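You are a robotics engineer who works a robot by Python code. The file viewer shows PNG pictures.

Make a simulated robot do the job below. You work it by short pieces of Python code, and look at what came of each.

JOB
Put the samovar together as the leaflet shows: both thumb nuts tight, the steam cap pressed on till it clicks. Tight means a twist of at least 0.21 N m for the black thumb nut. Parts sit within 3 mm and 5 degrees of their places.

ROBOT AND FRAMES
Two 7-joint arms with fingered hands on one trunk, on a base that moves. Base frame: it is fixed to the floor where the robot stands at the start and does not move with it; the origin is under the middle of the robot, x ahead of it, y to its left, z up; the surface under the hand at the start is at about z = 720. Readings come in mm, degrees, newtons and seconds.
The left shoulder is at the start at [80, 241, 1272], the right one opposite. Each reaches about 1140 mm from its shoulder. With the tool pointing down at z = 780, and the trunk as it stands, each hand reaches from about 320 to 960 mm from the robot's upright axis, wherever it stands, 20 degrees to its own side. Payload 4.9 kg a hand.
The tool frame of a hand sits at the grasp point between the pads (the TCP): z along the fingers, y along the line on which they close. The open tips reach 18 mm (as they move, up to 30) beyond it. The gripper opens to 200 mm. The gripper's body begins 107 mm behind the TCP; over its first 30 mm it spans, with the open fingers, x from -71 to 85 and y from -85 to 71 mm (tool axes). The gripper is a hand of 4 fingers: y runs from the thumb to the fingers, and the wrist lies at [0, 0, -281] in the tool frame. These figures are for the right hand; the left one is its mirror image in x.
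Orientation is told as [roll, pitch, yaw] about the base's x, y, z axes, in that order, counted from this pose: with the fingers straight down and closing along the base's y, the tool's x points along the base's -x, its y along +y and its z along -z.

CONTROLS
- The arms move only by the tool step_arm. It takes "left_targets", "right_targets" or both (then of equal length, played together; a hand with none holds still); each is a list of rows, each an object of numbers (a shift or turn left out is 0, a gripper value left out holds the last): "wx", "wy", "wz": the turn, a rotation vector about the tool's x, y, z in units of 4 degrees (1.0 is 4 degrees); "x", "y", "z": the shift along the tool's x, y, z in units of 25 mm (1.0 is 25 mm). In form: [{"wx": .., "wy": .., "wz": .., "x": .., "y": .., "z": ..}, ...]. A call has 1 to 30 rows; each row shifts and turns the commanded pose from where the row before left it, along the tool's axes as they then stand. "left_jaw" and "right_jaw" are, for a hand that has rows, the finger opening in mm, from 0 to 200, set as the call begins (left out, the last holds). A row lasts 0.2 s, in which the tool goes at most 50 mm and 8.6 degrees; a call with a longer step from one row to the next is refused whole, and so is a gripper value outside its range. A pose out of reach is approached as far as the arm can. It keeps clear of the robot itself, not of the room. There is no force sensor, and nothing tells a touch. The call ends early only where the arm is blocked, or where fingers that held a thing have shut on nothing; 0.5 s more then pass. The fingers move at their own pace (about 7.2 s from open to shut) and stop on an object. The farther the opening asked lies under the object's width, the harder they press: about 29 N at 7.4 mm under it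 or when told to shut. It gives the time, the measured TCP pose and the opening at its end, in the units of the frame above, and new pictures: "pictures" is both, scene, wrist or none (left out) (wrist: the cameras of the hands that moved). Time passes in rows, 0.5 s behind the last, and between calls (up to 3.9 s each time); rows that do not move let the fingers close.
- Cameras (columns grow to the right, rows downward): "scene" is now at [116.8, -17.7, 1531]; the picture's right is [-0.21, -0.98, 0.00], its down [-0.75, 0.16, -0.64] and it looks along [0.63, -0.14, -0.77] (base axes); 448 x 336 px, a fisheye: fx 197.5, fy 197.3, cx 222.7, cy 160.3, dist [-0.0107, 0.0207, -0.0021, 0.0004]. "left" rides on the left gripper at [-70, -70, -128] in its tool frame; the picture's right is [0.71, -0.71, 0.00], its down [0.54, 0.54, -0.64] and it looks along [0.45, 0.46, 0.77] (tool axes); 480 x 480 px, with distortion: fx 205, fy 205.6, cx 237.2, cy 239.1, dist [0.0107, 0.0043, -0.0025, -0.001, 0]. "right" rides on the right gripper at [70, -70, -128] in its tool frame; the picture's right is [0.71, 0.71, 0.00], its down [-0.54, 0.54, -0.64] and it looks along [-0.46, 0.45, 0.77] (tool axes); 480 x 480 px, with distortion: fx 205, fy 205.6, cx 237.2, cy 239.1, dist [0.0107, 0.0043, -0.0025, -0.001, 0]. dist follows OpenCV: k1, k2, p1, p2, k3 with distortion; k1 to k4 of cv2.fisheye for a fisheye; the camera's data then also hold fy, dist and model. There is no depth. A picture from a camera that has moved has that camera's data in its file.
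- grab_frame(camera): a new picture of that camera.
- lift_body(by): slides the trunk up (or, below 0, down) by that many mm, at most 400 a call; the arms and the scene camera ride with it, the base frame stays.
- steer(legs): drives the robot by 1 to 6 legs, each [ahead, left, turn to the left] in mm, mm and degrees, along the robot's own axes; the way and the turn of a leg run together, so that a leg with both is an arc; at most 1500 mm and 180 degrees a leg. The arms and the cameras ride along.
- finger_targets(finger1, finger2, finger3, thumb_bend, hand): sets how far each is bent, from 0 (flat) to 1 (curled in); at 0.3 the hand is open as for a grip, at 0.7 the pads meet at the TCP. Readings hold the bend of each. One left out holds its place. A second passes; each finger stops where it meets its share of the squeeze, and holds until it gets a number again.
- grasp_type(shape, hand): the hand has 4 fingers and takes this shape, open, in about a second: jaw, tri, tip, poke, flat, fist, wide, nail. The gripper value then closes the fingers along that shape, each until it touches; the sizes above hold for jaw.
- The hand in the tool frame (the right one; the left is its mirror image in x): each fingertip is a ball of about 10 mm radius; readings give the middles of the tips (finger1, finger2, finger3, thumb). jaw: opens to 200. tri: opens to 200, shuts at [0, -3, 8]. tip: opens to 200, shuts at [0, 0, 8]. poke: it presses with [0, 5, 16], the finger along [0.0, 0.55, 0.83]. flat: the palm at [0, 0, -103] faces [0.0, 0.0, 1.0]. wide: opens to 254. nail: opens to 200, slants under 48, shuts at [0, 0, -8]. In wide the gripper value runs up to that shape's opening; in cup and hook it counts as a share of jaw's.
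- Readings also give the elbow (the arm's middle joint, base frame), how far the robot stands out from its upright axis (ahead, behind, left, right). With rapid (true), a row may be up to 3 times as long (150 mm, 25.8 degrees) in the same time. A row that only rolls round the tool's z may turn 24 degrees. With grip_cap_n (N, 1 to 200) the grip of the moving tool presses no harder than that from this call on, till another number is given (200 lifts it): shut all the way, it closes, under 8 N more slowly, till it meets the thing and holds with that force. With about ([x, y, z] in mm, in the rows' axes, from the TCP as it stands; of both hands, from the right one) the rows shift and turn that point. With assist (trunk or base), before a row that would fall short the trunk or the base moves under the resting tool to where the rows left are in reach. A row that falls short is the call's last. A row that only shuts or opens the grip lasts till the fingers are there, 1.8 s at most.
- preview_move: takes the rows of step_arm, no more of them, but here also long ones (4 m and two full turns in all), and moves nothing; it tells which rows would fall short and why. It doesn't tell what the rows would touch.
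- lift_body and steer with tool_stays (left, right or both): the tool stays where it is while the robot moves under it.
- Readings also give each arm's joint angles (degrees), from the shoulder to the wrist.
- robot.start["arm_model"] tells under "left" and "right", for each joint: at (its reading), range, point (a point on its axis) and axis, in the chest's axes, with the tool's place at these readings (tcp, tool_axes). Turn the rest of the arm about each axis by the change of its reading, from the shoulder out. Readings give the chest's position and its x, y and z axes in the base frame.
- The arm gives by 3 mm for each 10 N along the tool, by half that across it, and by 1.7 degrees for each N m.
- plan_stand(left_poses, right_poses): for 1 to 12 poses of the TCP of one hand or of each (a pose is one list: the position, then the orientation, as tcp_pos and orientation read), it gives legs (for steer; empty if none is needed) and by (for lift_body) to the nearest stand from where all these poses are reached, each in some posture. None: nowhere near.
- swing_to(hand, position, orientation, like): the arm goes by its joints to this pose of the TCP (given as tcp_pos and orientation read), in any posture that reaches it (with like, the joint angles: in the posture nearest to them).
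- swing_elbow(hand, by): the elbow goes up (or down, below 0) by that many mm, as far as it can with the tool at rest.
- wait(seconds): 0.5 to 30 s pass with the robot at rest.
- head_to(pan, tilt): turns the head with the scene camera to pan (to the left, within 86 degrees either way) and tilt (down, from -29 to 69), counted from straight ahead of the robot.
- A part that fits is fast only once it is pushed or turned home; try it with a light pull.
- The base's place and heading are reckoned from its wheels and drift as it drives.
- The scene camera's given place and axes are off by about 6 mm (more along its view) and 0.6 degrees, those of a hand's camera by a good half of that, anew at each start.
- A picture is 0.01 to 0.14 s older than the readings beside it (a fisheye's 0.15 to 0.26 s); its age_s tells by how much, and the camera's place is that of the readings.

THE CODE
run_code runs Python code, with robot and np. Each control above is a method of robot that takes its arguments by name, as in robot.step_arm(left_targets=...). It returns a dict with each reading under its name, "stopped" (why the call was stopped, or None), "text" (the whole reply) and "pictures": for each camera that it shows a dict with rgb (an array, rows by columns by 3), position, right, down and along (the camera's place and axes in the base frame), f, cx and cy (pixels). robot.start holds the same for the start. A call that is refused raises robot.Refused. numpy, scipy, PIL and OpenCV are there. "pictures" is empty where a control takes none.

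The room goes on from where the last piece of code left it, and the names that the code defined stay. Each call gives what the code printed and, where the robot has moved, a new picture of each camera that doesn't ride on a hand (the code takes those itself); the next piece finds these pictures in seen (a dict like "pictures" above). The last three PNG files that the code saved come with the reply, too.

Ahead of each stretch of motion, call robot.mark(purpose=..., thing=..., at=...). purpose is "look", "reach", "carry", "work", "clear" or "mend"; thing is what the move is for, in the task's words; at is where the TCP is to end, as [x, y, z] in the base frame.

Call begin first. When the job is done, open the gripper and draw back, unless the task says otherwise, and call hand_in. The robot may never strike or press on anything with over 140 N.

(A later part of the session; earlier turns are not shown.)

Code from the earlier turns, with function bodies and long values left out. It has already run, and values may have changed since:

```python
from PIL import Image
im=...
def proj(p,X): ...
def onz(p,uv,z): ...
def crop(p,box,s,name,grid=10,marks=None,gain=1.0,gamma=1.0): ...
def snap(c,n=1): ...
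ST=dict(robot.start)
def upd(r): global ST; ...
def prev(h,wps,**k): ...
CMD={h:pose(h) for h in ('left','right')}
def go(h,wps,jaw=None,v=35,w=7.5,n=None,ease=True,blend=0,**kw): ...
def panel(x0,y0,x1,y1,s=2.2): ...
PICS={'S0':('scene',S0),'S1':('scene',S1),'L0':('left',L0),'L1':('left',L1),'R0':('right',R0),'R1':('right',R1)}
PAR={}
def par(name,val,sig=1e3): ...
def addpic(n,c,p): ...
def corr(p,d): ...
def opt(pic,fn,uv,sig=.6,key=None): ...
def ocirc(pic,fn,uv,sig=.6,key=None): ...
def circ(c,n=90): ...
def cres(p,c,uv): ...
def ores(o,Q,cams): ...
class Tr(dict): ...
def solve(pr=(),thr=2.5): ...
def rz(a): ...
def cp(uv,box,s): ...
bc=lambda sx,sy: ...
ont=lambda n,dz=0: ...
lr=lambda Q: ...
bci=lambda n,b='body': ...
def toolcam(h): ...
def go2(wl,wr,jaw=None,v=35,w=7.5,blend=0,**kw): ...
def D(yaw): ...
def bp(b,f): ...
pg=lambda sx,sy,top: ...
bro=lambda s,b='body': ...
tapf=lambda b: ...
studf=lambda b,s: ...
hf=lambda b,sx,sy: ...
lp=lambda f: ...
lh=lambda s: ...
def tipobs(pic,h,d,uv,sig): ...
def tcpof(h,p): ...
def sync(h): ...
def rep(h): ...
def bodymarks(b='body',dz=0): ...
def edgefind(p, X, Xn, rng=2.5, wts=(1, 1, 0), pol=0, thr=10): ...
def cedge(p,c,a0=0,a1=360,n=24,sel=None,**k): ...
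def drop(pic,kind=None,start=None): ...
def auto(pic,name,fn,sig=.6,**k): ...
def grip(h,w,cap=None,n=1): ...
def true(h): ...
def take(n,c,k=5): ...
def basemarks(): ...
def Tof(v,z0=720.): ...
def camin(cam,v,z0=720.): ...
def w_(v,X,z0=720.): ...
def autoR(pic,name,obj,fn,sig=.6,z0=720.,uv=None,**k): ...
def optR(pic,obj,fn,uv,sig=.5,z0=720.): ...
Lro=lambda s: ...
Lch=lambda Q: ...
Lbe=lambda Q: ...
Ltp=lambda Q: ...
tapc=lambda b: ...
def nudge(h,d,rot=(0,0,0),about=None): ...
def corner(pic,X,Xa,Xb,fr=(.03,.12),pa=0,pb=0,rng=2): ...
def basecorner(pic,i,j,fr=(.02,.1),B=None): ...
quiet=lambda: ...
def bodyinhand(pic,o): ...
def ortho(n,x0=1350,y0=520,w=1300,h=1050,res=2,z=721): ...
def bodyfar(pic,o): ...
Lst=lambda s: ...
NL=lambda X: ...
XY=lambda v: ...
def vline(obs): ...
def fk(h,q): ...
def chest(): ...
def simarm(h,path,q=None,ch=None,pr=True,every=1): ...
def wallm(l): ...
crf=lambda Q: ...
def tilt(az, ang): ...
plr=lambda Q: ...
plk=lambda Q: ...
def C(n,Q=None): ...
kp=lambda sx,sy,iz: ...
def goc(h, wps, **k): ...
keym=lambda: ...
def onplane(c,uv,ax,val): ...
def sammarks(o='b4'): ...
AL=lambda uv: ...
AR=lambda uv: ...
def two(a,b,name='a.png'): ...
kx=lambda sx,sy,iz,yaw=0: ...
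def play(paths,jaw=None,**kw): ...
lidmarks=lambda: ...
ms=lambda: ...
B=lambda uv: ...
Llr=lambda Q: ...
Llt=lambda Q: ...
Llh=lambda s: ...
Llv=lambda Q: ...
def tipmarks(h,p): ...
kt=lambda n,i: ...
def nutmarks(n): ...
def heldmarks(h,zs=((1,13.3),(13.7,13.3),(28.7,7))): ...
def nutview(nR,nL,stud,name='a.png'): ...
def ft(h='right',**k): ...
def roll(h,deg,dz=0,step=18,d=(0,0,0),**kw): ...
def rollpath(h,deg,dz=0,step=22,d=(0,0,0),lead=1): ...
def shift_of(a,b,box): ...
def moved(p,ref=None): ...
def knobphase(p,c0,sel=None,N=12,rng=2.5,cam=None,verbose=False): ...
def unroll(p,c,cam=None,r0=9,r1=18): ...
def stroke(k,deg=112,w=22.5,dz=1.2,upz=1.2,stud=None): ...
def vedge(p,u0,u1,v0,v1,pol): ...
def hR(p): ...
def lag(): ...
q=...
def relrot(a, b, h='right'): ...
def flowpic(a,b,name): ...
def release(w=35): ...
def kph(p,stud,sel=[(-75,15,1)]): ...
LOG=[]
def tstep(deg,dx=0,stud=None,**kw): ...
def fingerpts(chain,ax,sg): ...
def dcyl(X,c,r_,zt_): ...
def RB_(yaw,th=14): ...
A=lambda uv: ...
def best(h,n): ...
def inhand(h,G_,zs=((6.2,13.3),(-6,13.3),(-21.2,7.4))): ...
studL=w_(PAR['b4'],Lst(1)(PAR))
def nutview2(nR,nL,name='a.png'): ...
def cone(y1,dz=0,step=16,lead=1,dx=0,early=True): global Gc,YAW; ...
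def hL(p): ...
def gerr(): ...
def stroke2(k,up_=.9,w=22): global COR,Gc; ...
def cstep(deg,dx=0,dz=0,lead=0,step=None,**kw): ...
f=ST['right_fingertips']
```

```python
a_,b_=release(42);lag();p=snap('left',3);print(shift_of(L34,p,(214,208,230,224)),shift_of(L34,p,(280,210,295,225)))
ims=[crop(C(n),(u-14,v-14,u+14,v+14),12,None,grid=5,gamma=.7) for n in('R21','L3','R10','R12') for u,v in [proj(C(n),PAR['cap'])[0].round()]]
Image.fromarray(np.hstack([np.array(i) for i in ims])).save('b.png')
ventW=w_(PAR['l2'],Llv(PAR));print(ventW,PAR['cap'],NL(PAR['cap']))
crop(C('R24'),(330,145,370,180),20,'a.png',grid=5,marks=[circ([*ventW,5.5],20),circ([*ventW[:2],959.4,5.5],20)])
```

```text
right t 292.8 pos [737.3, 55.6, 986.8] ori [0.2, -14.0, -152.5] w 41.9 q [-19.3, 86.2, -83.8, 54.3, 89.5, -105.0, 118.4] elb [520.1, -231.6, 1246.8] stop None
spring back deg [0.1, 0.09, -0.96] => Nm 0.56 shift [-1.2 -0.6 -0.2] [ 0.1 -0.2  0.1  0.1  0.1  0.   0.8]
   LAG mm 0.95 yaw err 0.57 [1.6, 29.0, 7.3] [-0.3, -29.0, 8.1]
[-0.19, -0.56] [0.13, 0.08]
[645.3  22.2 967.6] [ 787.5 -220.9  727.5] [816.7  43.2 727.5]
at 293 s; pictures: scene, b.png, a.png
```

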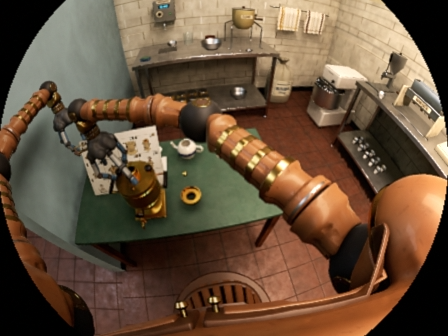

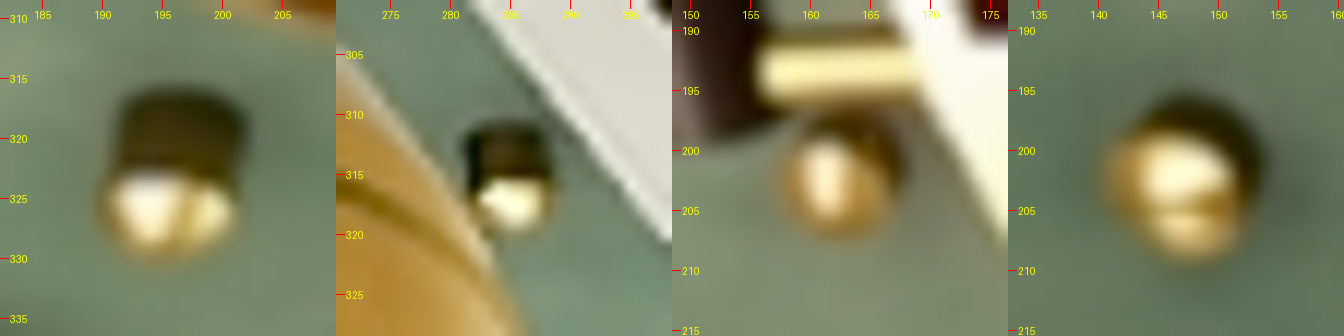

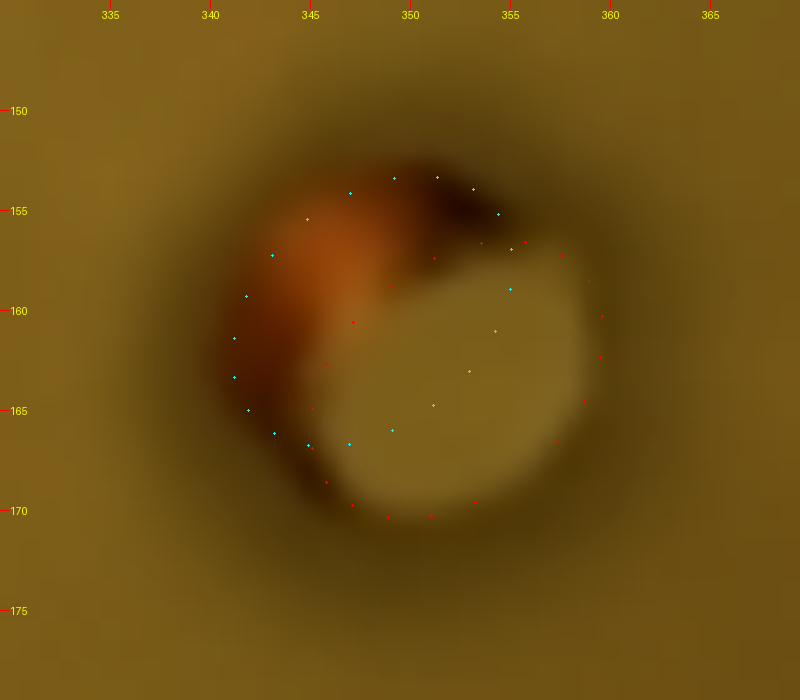

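```python
robot.mark(purpose='reach',thing='steam cap',at=[787,-221,739])
sync('right');t=CMD['right'][0]
r=go('right',[(t+[0,0,50],None),(t+[-5,-25,75],RB_(-135,8))],v=30,blend=.7,jaw=70)
take('R36','right');take('L38','left')
r=upd(robot.grasp_type(shape='jaw',hand='right'))
r=go('right',[(XY((800,30,1030)),D(-70))],v=30,jaw=34);print(ST['right_fingertips'])
take('R37','right');take('L39','left');take('S12','scene')
two(crop(C('R36'),(0,40,400,400),2,None,grid=20,marks=sammarks()),crop(C('R37'),(80,40,480,400),2,None,grid=20,marks=[[PAR['cap']]]))
crop(C('L39'),(200,235,300,325),10,'b.png',marks=sammarks(),gamma=.7)
```

```text
right t 294.6 pos [732.1, 28.9, 1061.9] ori [-0.1, -7.7, -135.2] w 70.5 q [-11.7, 93.2, -84.9, 68.0, 93.2, -103.1, 107.4] elb [521.9, -285.4, 1302.8] stop None
   err [-0.2 -0.9  0.2] [ 0.3 -0.1 -0.2]
right t 298.3 pos [765.1, -229.0, 1028.1] ori [-0.1, 0.4, -70.3] w 41.2 q [18.4, 89.1, -83.8, 85.4, 88.8, -95.7, 29.1] elb [454.5, -510.5, 1270.7] stop None
   err [-2.3 -0.9 -1.9] [ 0.3  0.2 -0.3]
[[26.8, -0.4, 6.5], [-0.1, 25.0, 6.9], [-25.7, -0.3, 7.5], [0.1, -32.5, 7.1]]
at 298 s; pictures: scene, a.png, b.png
```

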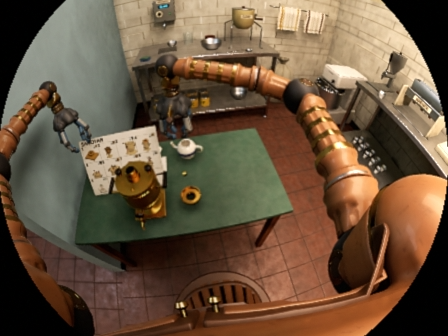

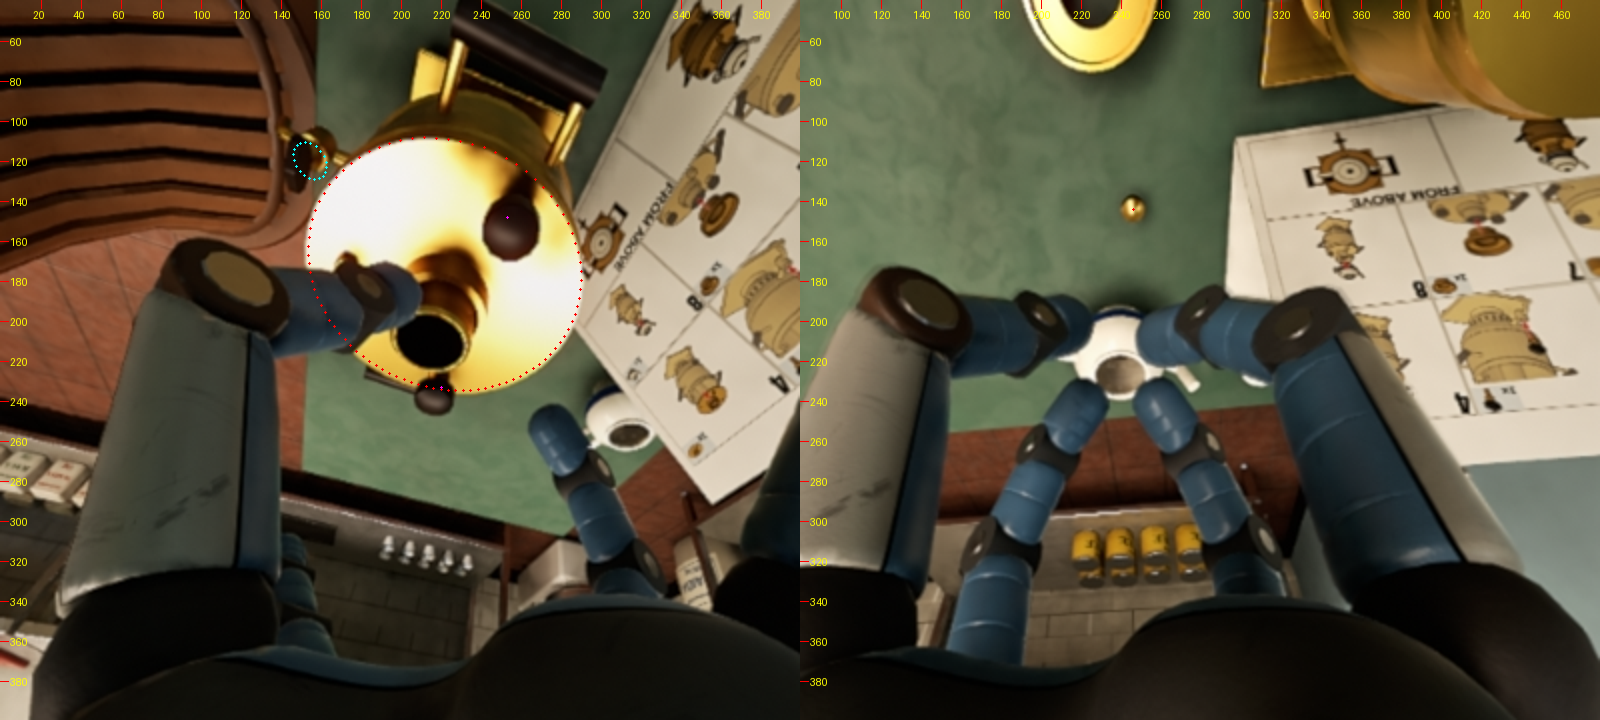

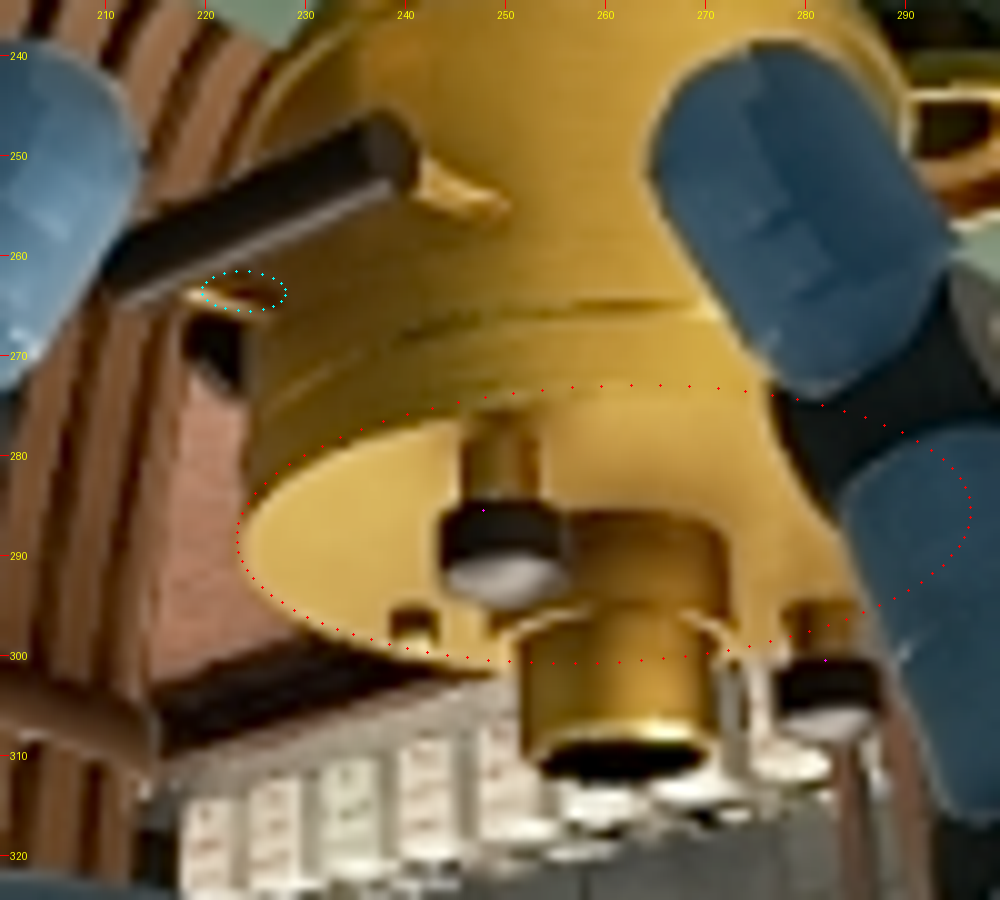

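```python
take('R38','right'); take('S13','scene')
two(crop(C('R38'),(0,0,480,480),2,None),crop(C('S13'),(0,0,448,336),2,None),'a.png')
rep('right');rep('left')
```

```text
   cam-tcp right [ 765.7 -228.9 1027.5] [-0.1, 0.37, -70.34] err [-1.7 -0.9 -2.5] [0.31, 0.22, -0.34]
   tips [[26.8, -0.4, 6.5], [-0.1, 25.0, 6.9], [-25.7, -0.3, 7.5], [0.1, -32.5, 7.1]] [0.64, 0.64, 0.64, 0.6]
   cam-tcp left [ 964.4  200.5 1031.9] [10.54, 10.47, 74.02] err [-1.1 -0.5 -3.1] [0.03, -0.2, 0.07]
   tips [[-46.5, 0.6, 7.1], [-0.6, 46.9, 8.7], [47.0, 0.5, 8.2], [0.2, -47.5, 7.9]] [0.55, 0.55, 0.55, 0.55]
at 298 s; pictures: a.png
```

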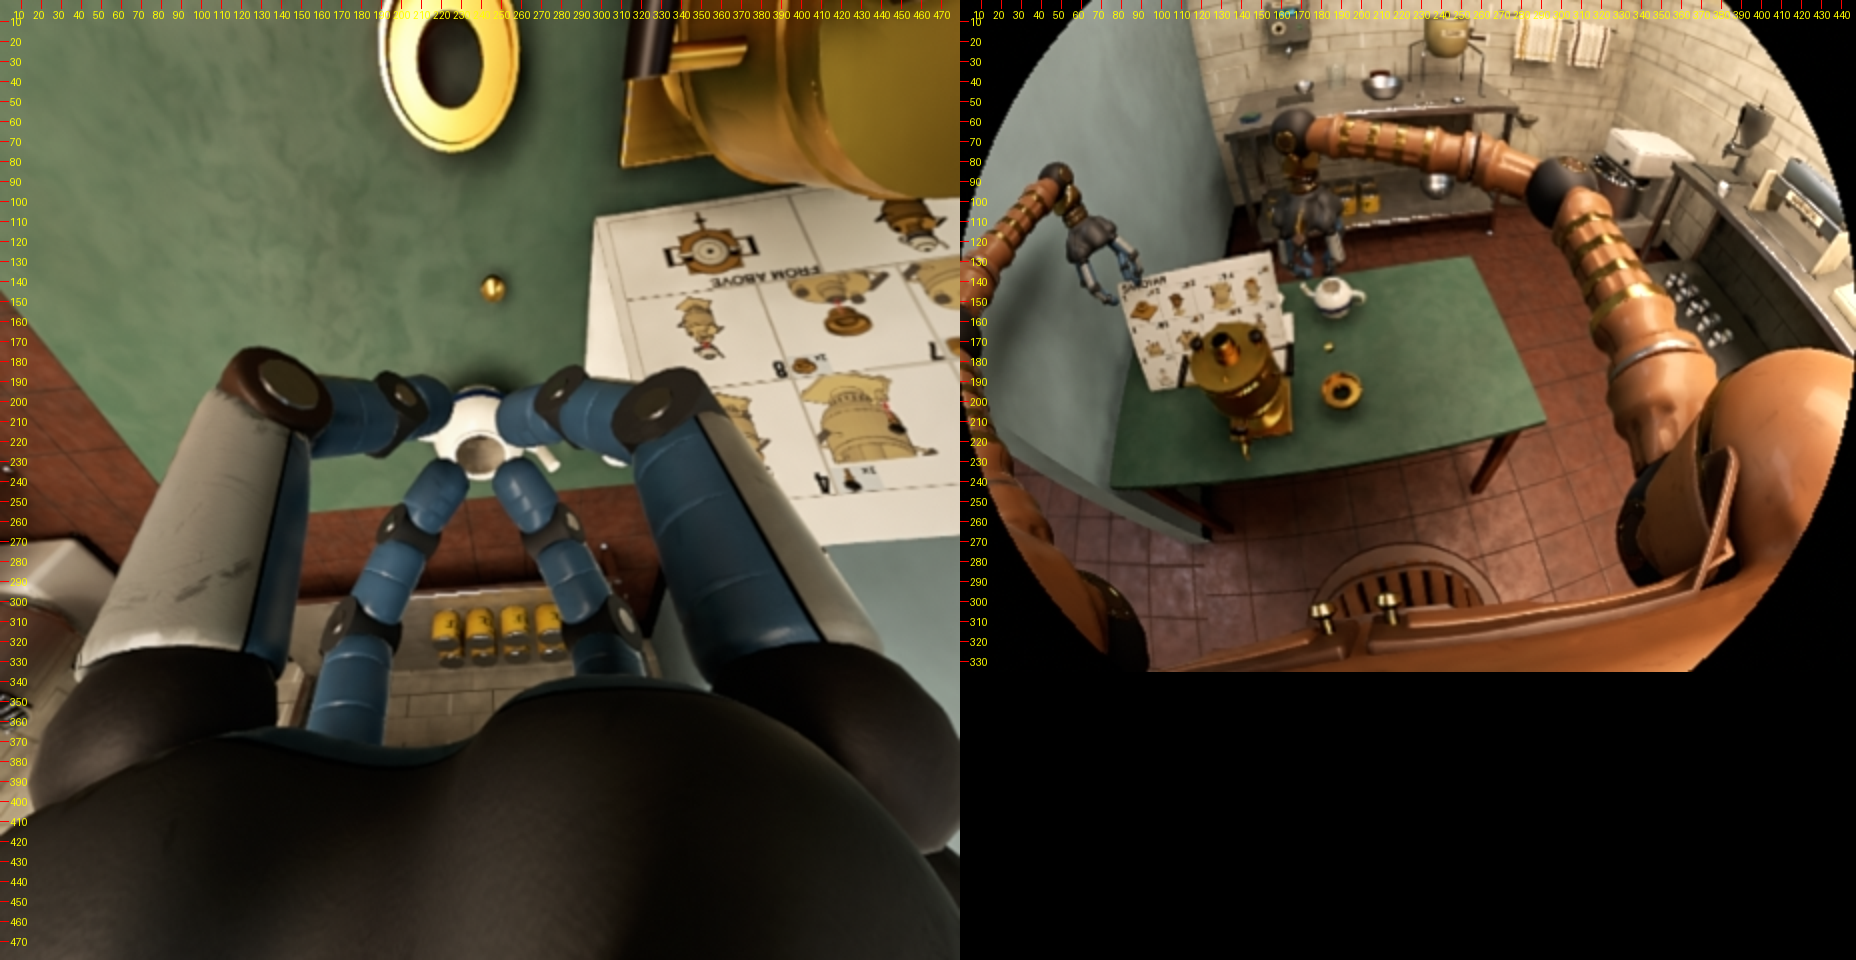

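```python
robot.mark(purpose="reach",thing="steam cap",at=[787.5,-221,739])
r=goc('right',[(np.array([787.5,-220.9,782]),D(-67))],v=38)
rep('right')
take('R39','right')
p=C('R39')
uv=proj(p,np.array([787.5,-220.9,727]));print(uv)
u,v=np.round(np.array(uv).ravel()).astype(int)
two(crop(p,(0,0,480,480),2,None),crop(p,(u-30,v-30,u+30,v+30),15,None,grid=5),'a.png')
```

```text
right t 300.7 pos [789.6, -221.4, 784.4] ori [-0.1, 0.0, -67.2] w 34.8 q [13.6, 74.2, -95.3, 73.0, 75.9, -80.3, 20.4] elb [457.1, -469.4, 1147.1] stop None
   err [ 2.1 -0.5  2.4] [-0.   0.1 -0.2]
   cam-tcp right [ 790.  -222.   784.6] [-0.04, -0.07, -67.16] err [ 2.5 -1.1  2.6] [-0.08, 0.01, -0.16]
   tips [[26.6, -0.6, 8.0], [0.0, 25.7, 7.7], [-27.3, 0.4, 8.4], [-0.3, -27.5, 8.0]] [0.63, 0.64, 0.63, 0.63]
[[239.7 193.3]]
at 301 s; pictures: scene, a.png
```

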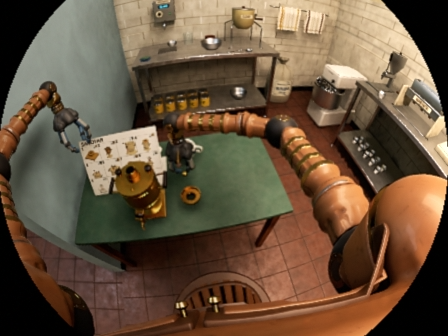

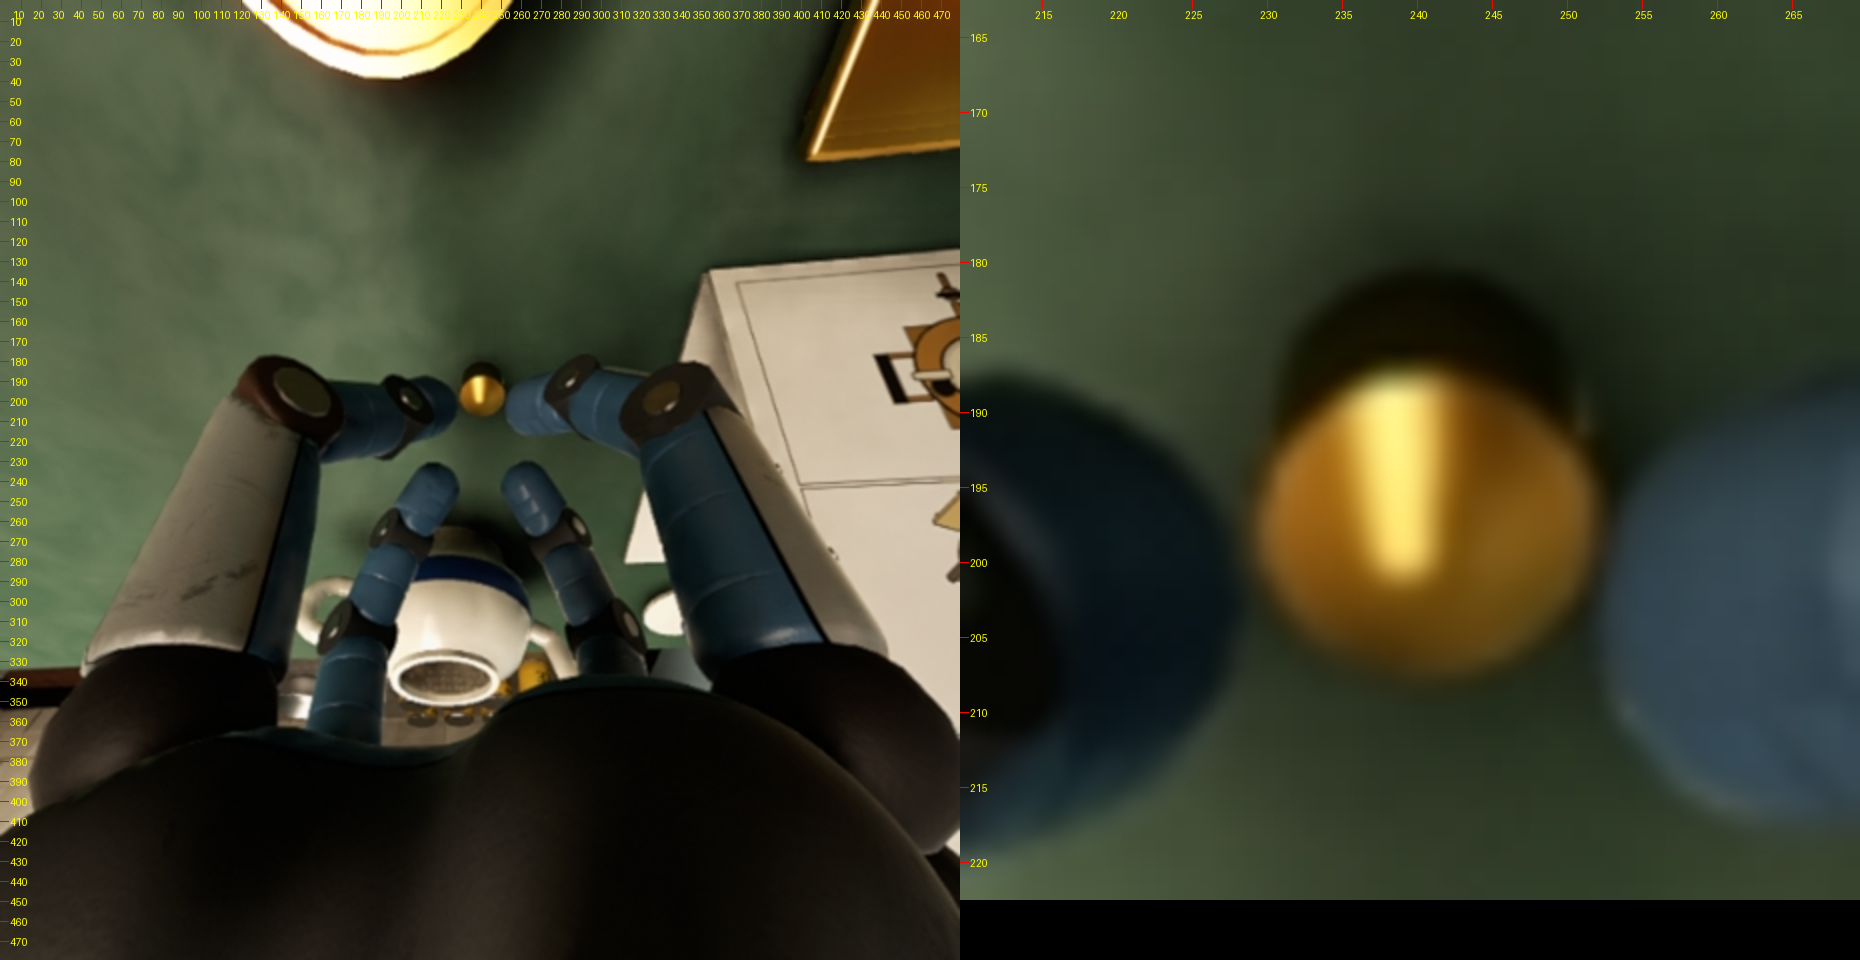

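```python
p=C('R39')
b=onz(p,(241,180.4),719.6); print('near bottom',b)
cam=np.array(p['position']); print(cam)
d=(b-cam)[:2]; d/=np.linalg.norm(d)
for z in (722,725,728,731,734):
    a1=onz(p,(229.3,197),z);a2=onz(p,(252.2,197),z); print(z,(a1+a2)/2,np.linalg.norm(a1-a2)/2, 'near top',onz(p,(241,187.3),z),'far',onz(p,(241,207.7),z))
im=crop(p,(215,170,265,220),18,None,grid=5,gamma=0.5,marks=np.vstack([proj(p,circ([787.8,-220,719.6,9.8],40)),proj(p,circ([787.8,-220,734,9.8],40))]))
q=C('R38')
im2=crop(q,(230,128,262,160),28,None,grid=5,gamma=0.5,marks=np.vstack([proj(q,circ([787.8,-220,719.6,9.8],40)),proj(q,circ([787.8,-220,734,9.8],40))]))
two(im,im2,'a.png')
```

```text
near bottom [ 778.8 -216.   719.6]
[ 698.3 -187.3  910.9]
722 [ 794.2 -222.4  722. ] 11.734517275344597 near top [ 784.4 -218.3  722. ] far [ 806.  -226.8  722. ]
725 [ 792.7 -221.8  725. ] 11.54818738057093 near top [ 783.  -217.8  725. ] far [ 804.3 -226.2  725. ]
728 [ 791.2 -221.3  728. ] 11.361857485797264 near top [ 781.7 -217.3  728. ] far [ 802.6 -225.5  728. ]
731 [ 789.6 -220.7  731. ] 11.175527591023586 near top [ 780.3 -216.8  731. ] far [ 800.9 -224.9  731. ]
734 [ 788.1 -220.2  734. ] 10.98919769624994 near top [ 778.9 -216.3  734. ] far [ 799.2 -224.3  734. ]
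Traceback (most recent call last):
  File "code116", line 7, in <module>
    im=crop(p,(215,170,265,220),18,None,grid=5,gamma=0.5,marks=np.vstack([proj(p,circ([787.8,-220,719.6,9.8],40)),proj(p,circ([787.8,-220,734,9.8],40))]))
  File "code2", line 56, in crop
    for u,v in proj(p,m):
               ~~~~^^^^^
  File "code2", line 11, in proj
    X=np.atleast_2d(np.array(X,float)); Xc=(X-p['position'])@Rc(p).T
                                            ~^~~~~~~~~~~~~~
ValueError: operands could not be broadcast together with shapes (1,2) (3,)
at 301 s; pictures: none, as the robot has not moved
```

```python
mk=[circ([788.4,-220.2,719.6,10.6],40),circ([788.4,-220.2,733.5,10.6],40)]
im=crop(p,(215,170,265,220),18,None,grid=5,gamma=0.5,marks=mk)
q=C('R38')
im2=crop(q,(230,128,262,160),28,None,grid=5,gamma=0.5,marks=mk)
two(im,im2,'a.png')
```

```text
at 301 s; pictures: a.png
```

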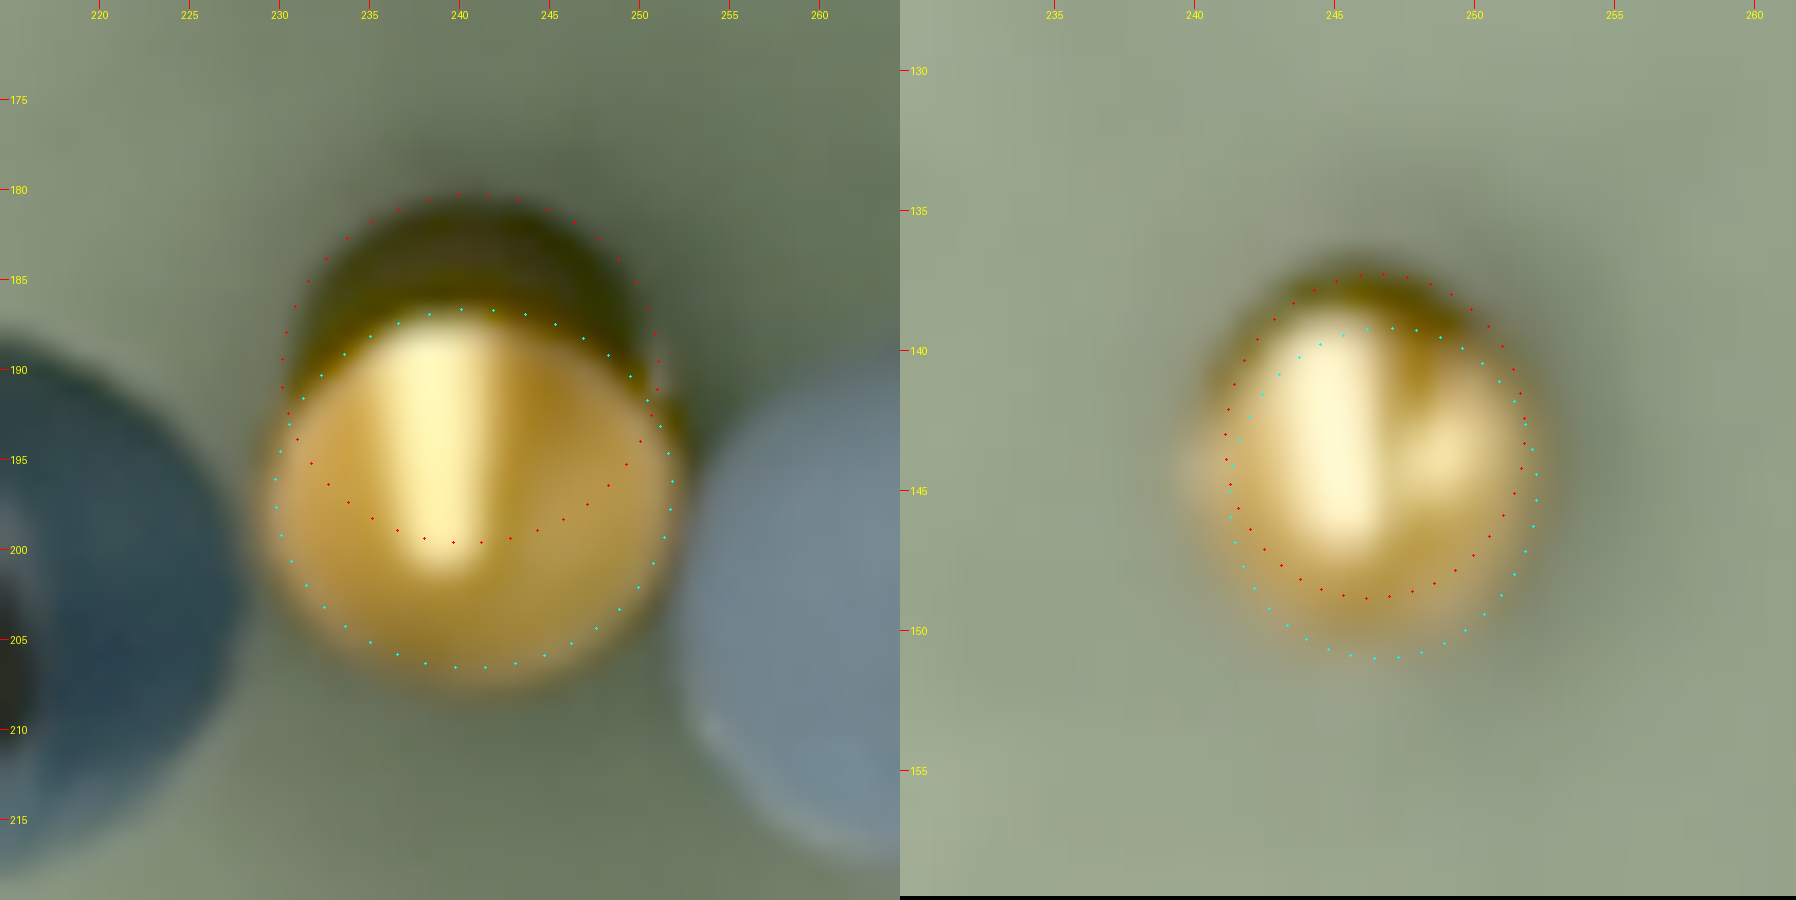

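```python
capc=np.array([788.0,-220.1,728])
L=[]
for n in PICS:
    try:
        c=C(n)
        v=capc-np.array(c['position']); dist=np.linalg.norm(v)
        uv=proj(c,capc)[0]
        H,W=c['rgb'].shape[:2]
        if v@np.array(c['along'])>0.3*dist and 5<uv[0]<W-5 and 5<uv[1]<H-5 and dist<460:
            L.append((n,round(dist),round(np.degrees(np.arcsin(-v[2]/dist))),np.round(uv)))
    except Exception as e: pass
L=[l for l in L if not l[0].startswith(('Rs','Rt','Ls','Lt'))]
print(L)
from PIL import Image
ims=[]
for n,dist,el,uv in L:
    u,v=uv.astype(int)
    ims.append((n,crop(C(n),(max(u-15,0),max(v-15,0),max(u-15,0)+30,max(v-15,0)+30),12,None,grid=10,gamma=0.6,marks=[circ([788,-220.1,719.6,10],30),circ([788,-220.1,733,10],30),np.array([[788,-220.1,741]])])))
W=Image.new('RGB',(360*5,360*((len(ims)+4)//5)))
for i,(n,im) in enumerate(ims): W.paste(im,(360*(i%5),360*(i//5)))
W.save('a.png')
```

```text
[('R5', 415, 61, array([397.,  43.])), ('R8', 456, 47, array([147., 229.])), ('R9', 453, 47, array([147., 230.])), ('R12', 448, 53, array([147., 202.])), ('R20', 417, 27, array([196., 324.])), ('R21', 417, 28, array([197., 323.])), ('R22', 400, 22, array([193., 348.])), ('R23', 400, 21, array([192., 348.])), ('R25', 457, 59, array([151., 175.])), ('R26', 454, 59, array([151., 176.])), ('R30', 435, 23, array([260., 308.])), ('R31', 425, 18, array([258., 327.])), ('R32', 425, 17, array([257., 327.])), ('R37', 442, 75, array([247., 144.])), ('R38', 442, 75, array([247., 144.])), ('R39', 206, 62, array([241., 194.]))]
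at 301 s; pictures: a.png
```

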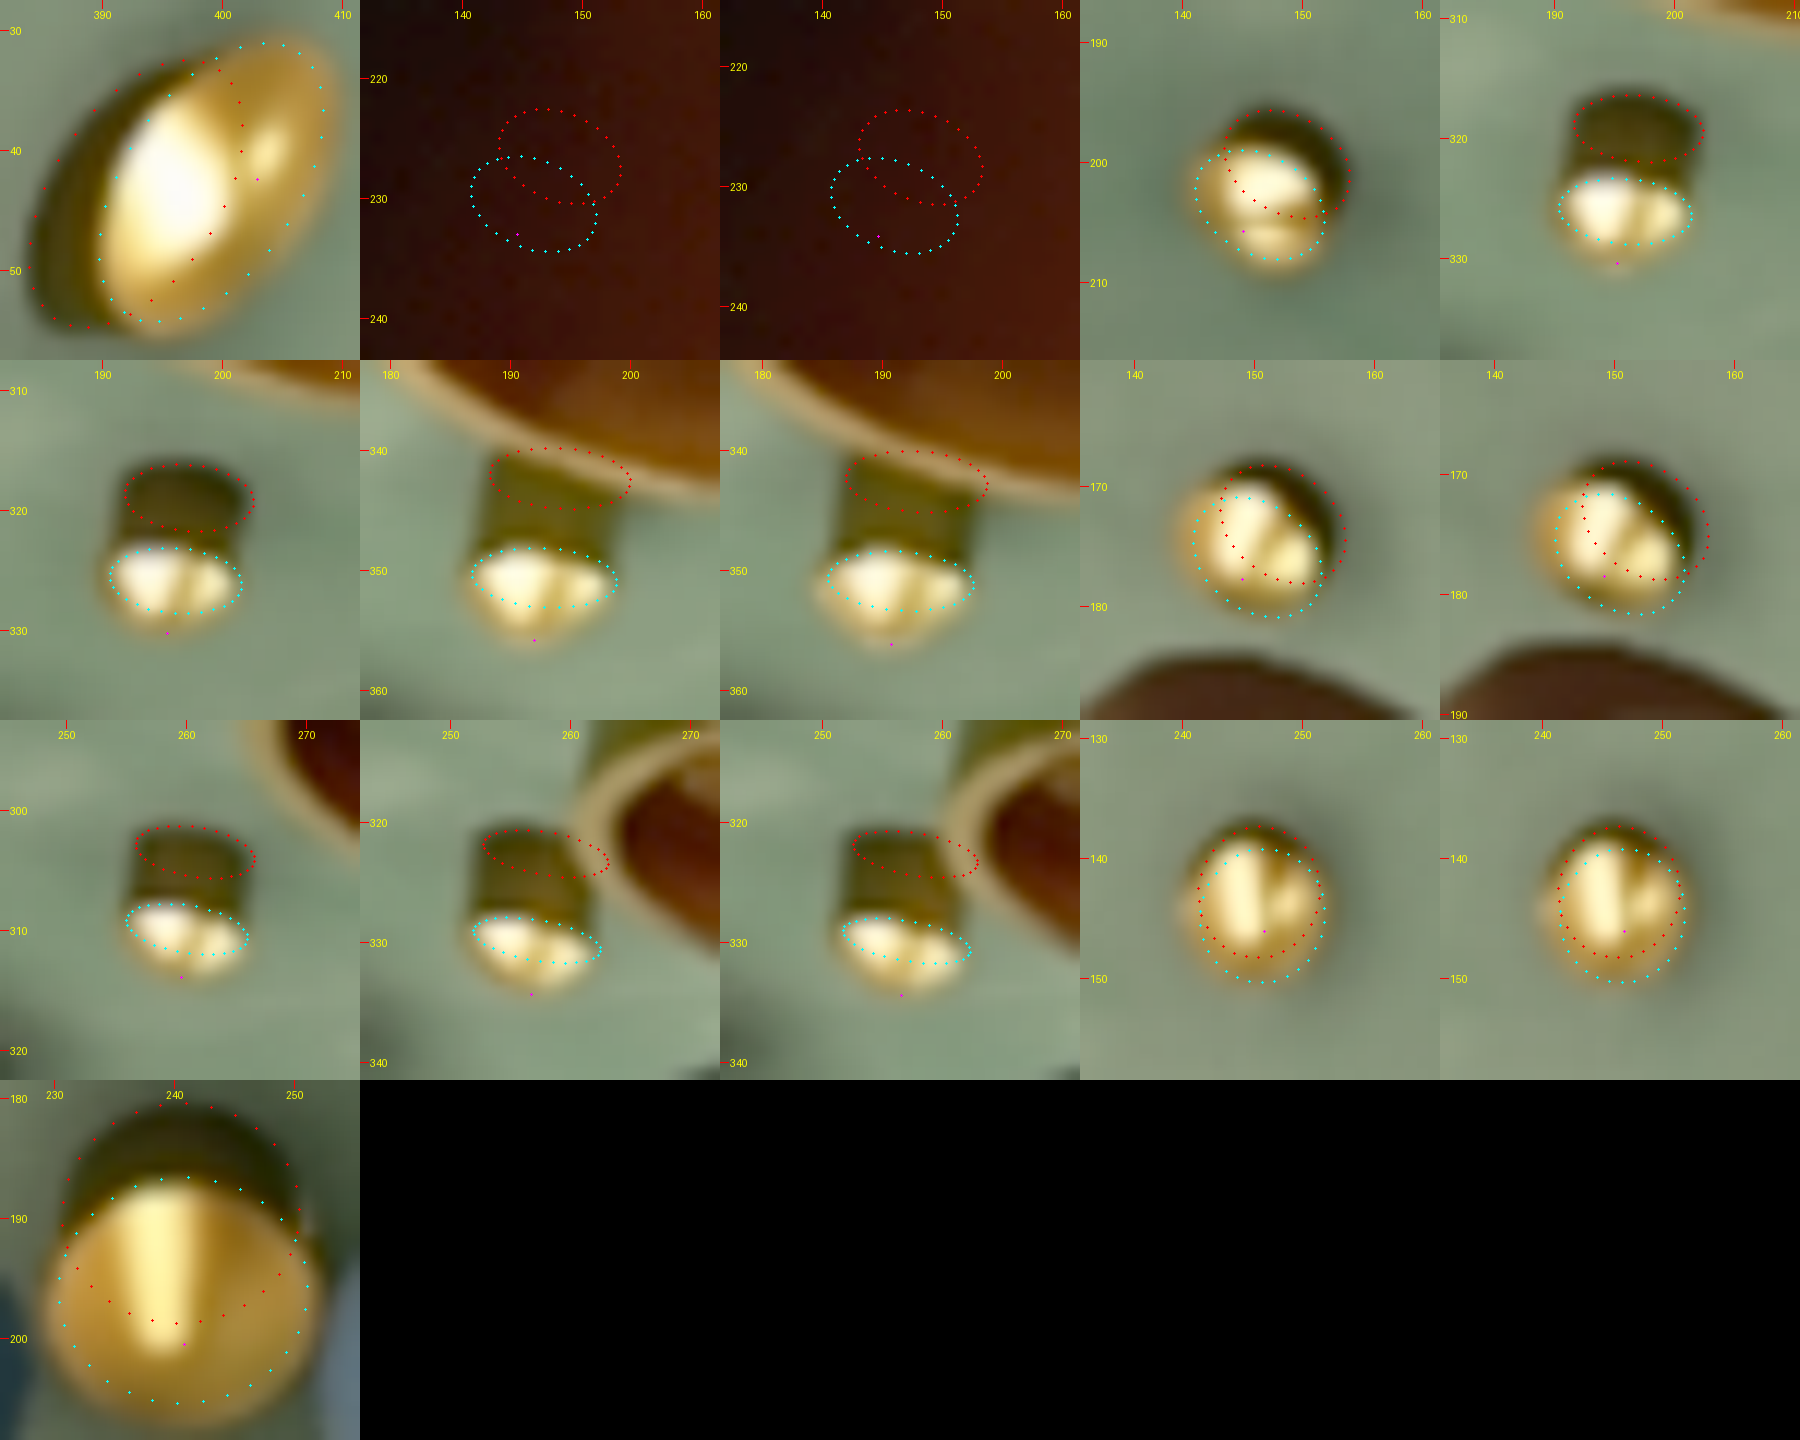

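```python
r=goc('right',[(np.array([788.0,-220.1,740]),D(-67))],v=20)
rep('right')
take('R40','right')
p=C('R40')
mk=[circ([788,-220.1,719.6,10],30),circ([788,-220.1,733,10],30),np.array([[788,-220.1,741]])]
two(crop(p,(0,0,480,480),2,None),crop(p,(195,170,285,260),10,None,grid=10,gamma=0.6,marks=mk),'a.png')
```

```text
right t 302.1 pos [787.1, -219.0, 739.2] ori [-0.1, -0.2, -66.6] w 34.8 q [12.3, 71.2, -96.8, 69.7, 74.0, -77.4, 18.9] elb [458.2, -461.2, 1124.1] stop None
   err [-0.9  1.1 -0.8] [-0.2  0.   0.4]
   cam-tcp right [ 787.7 -218.9  739.9] [-0.11, -0.22, -66.58] err [-0.3  1.2 -0.1] [-0.24, 0.02, 0.42]
   tips [[25.9, 0.1, 7.6], [0.0, 25.7, 7.7], [-27.3, 0.4, 8.4], [-0.3, -27.5, 8.0]] [0.63, 0.64, 0.63, 0.63]
at 302 s; pictures: scene, a.png
```

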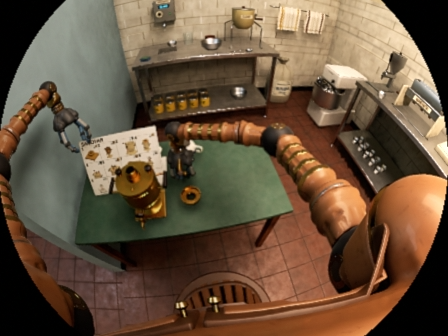

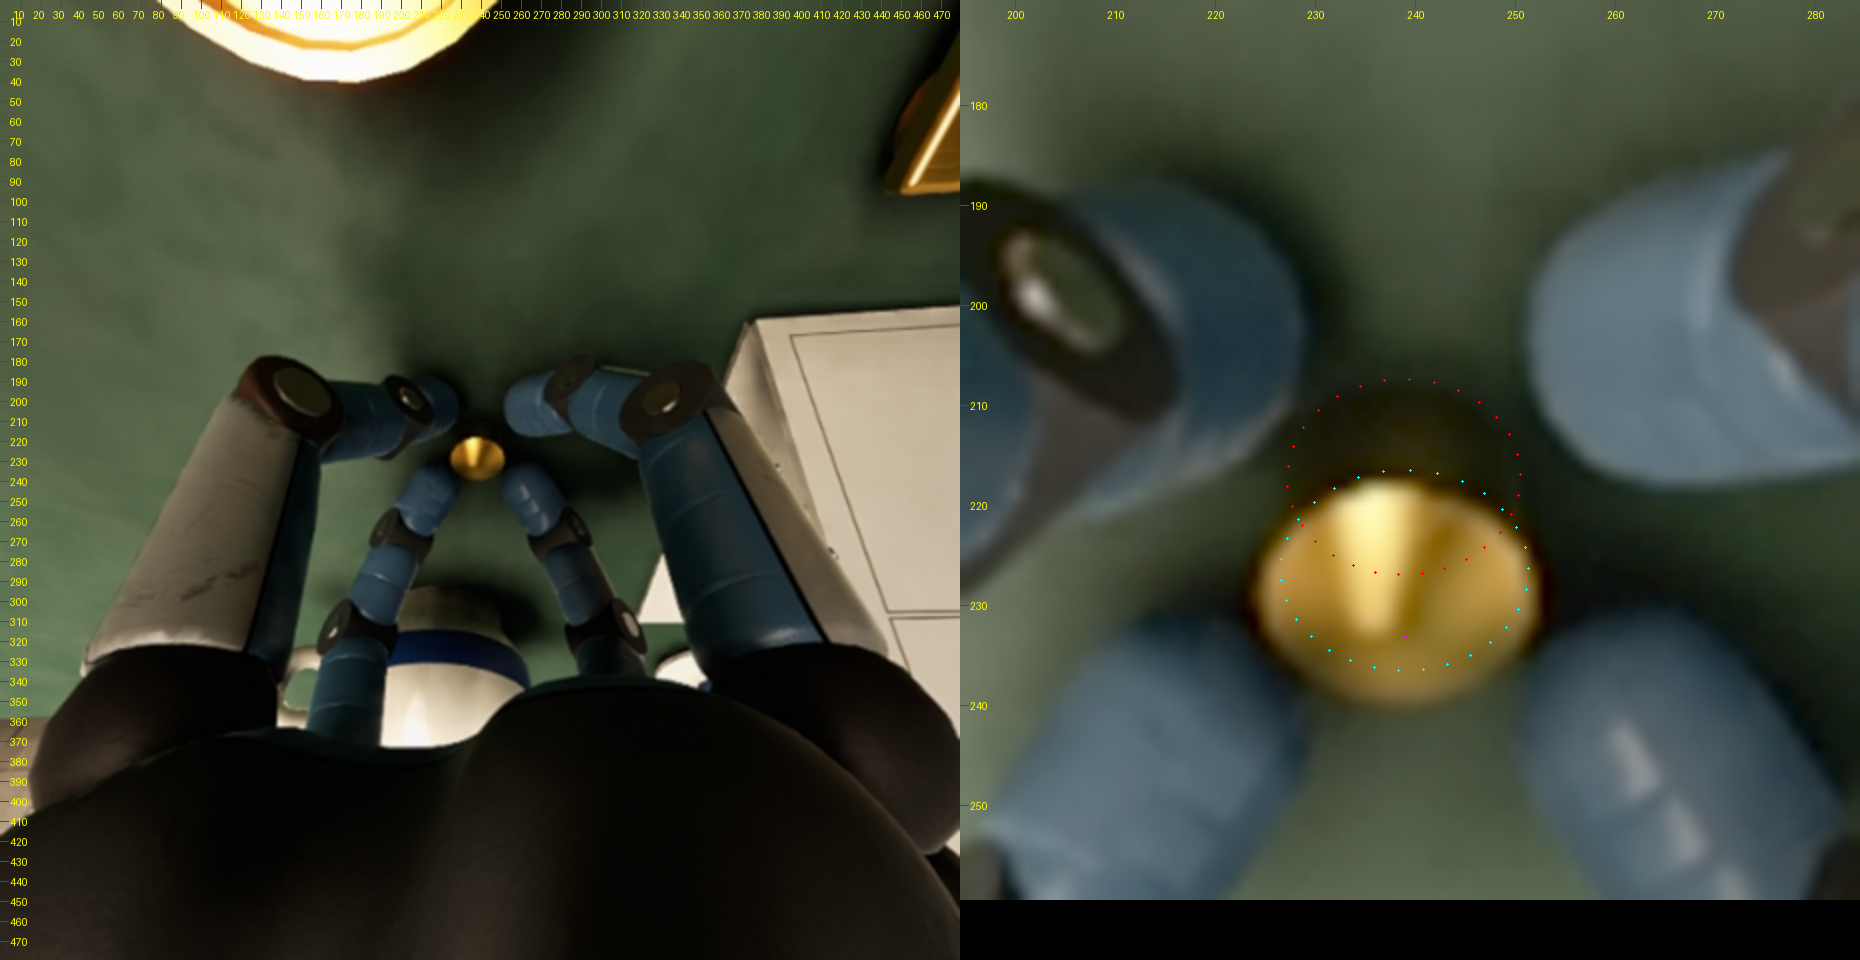

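```python
nudge('right',np.array([0.5,-1.8,0]))
r=grip('right',0,20,n=2)
take('R41','right'); rep('right')
p=C('R41')
two(crop(p,(0,0,480,480),2,None),crop(p,(195,170,285,260),10,None,grid=10,gamma=0.6,marks=mk),'a.png')
```

```text
right t 303.6 pos [786.1, -219.5, 738.6] ori [-0.2, -0.1, -66.6] w 18.2 q [12.3, 71.2, -96.8, 69.7, 74.0, -77.4, 18.9] elb [458.2, -461.2, 1124.1] stop None
   cam-tcp right [ 786.6 -219.7  738.5] [-0.22, -0.16, -66.6] err [-1.4  0.4 -1.5] [-0.23, 0.14, 0.4]
   tips [[17.1, 0.4, 6.9], [0.9, 16.5, 7.4], [-17.4, 0.0, 7.0], [0.2, -17.3, 6.7]] [0.68, 0.68, 0.68, 0.66]
at 304 s; pictures: scene, a.png
```

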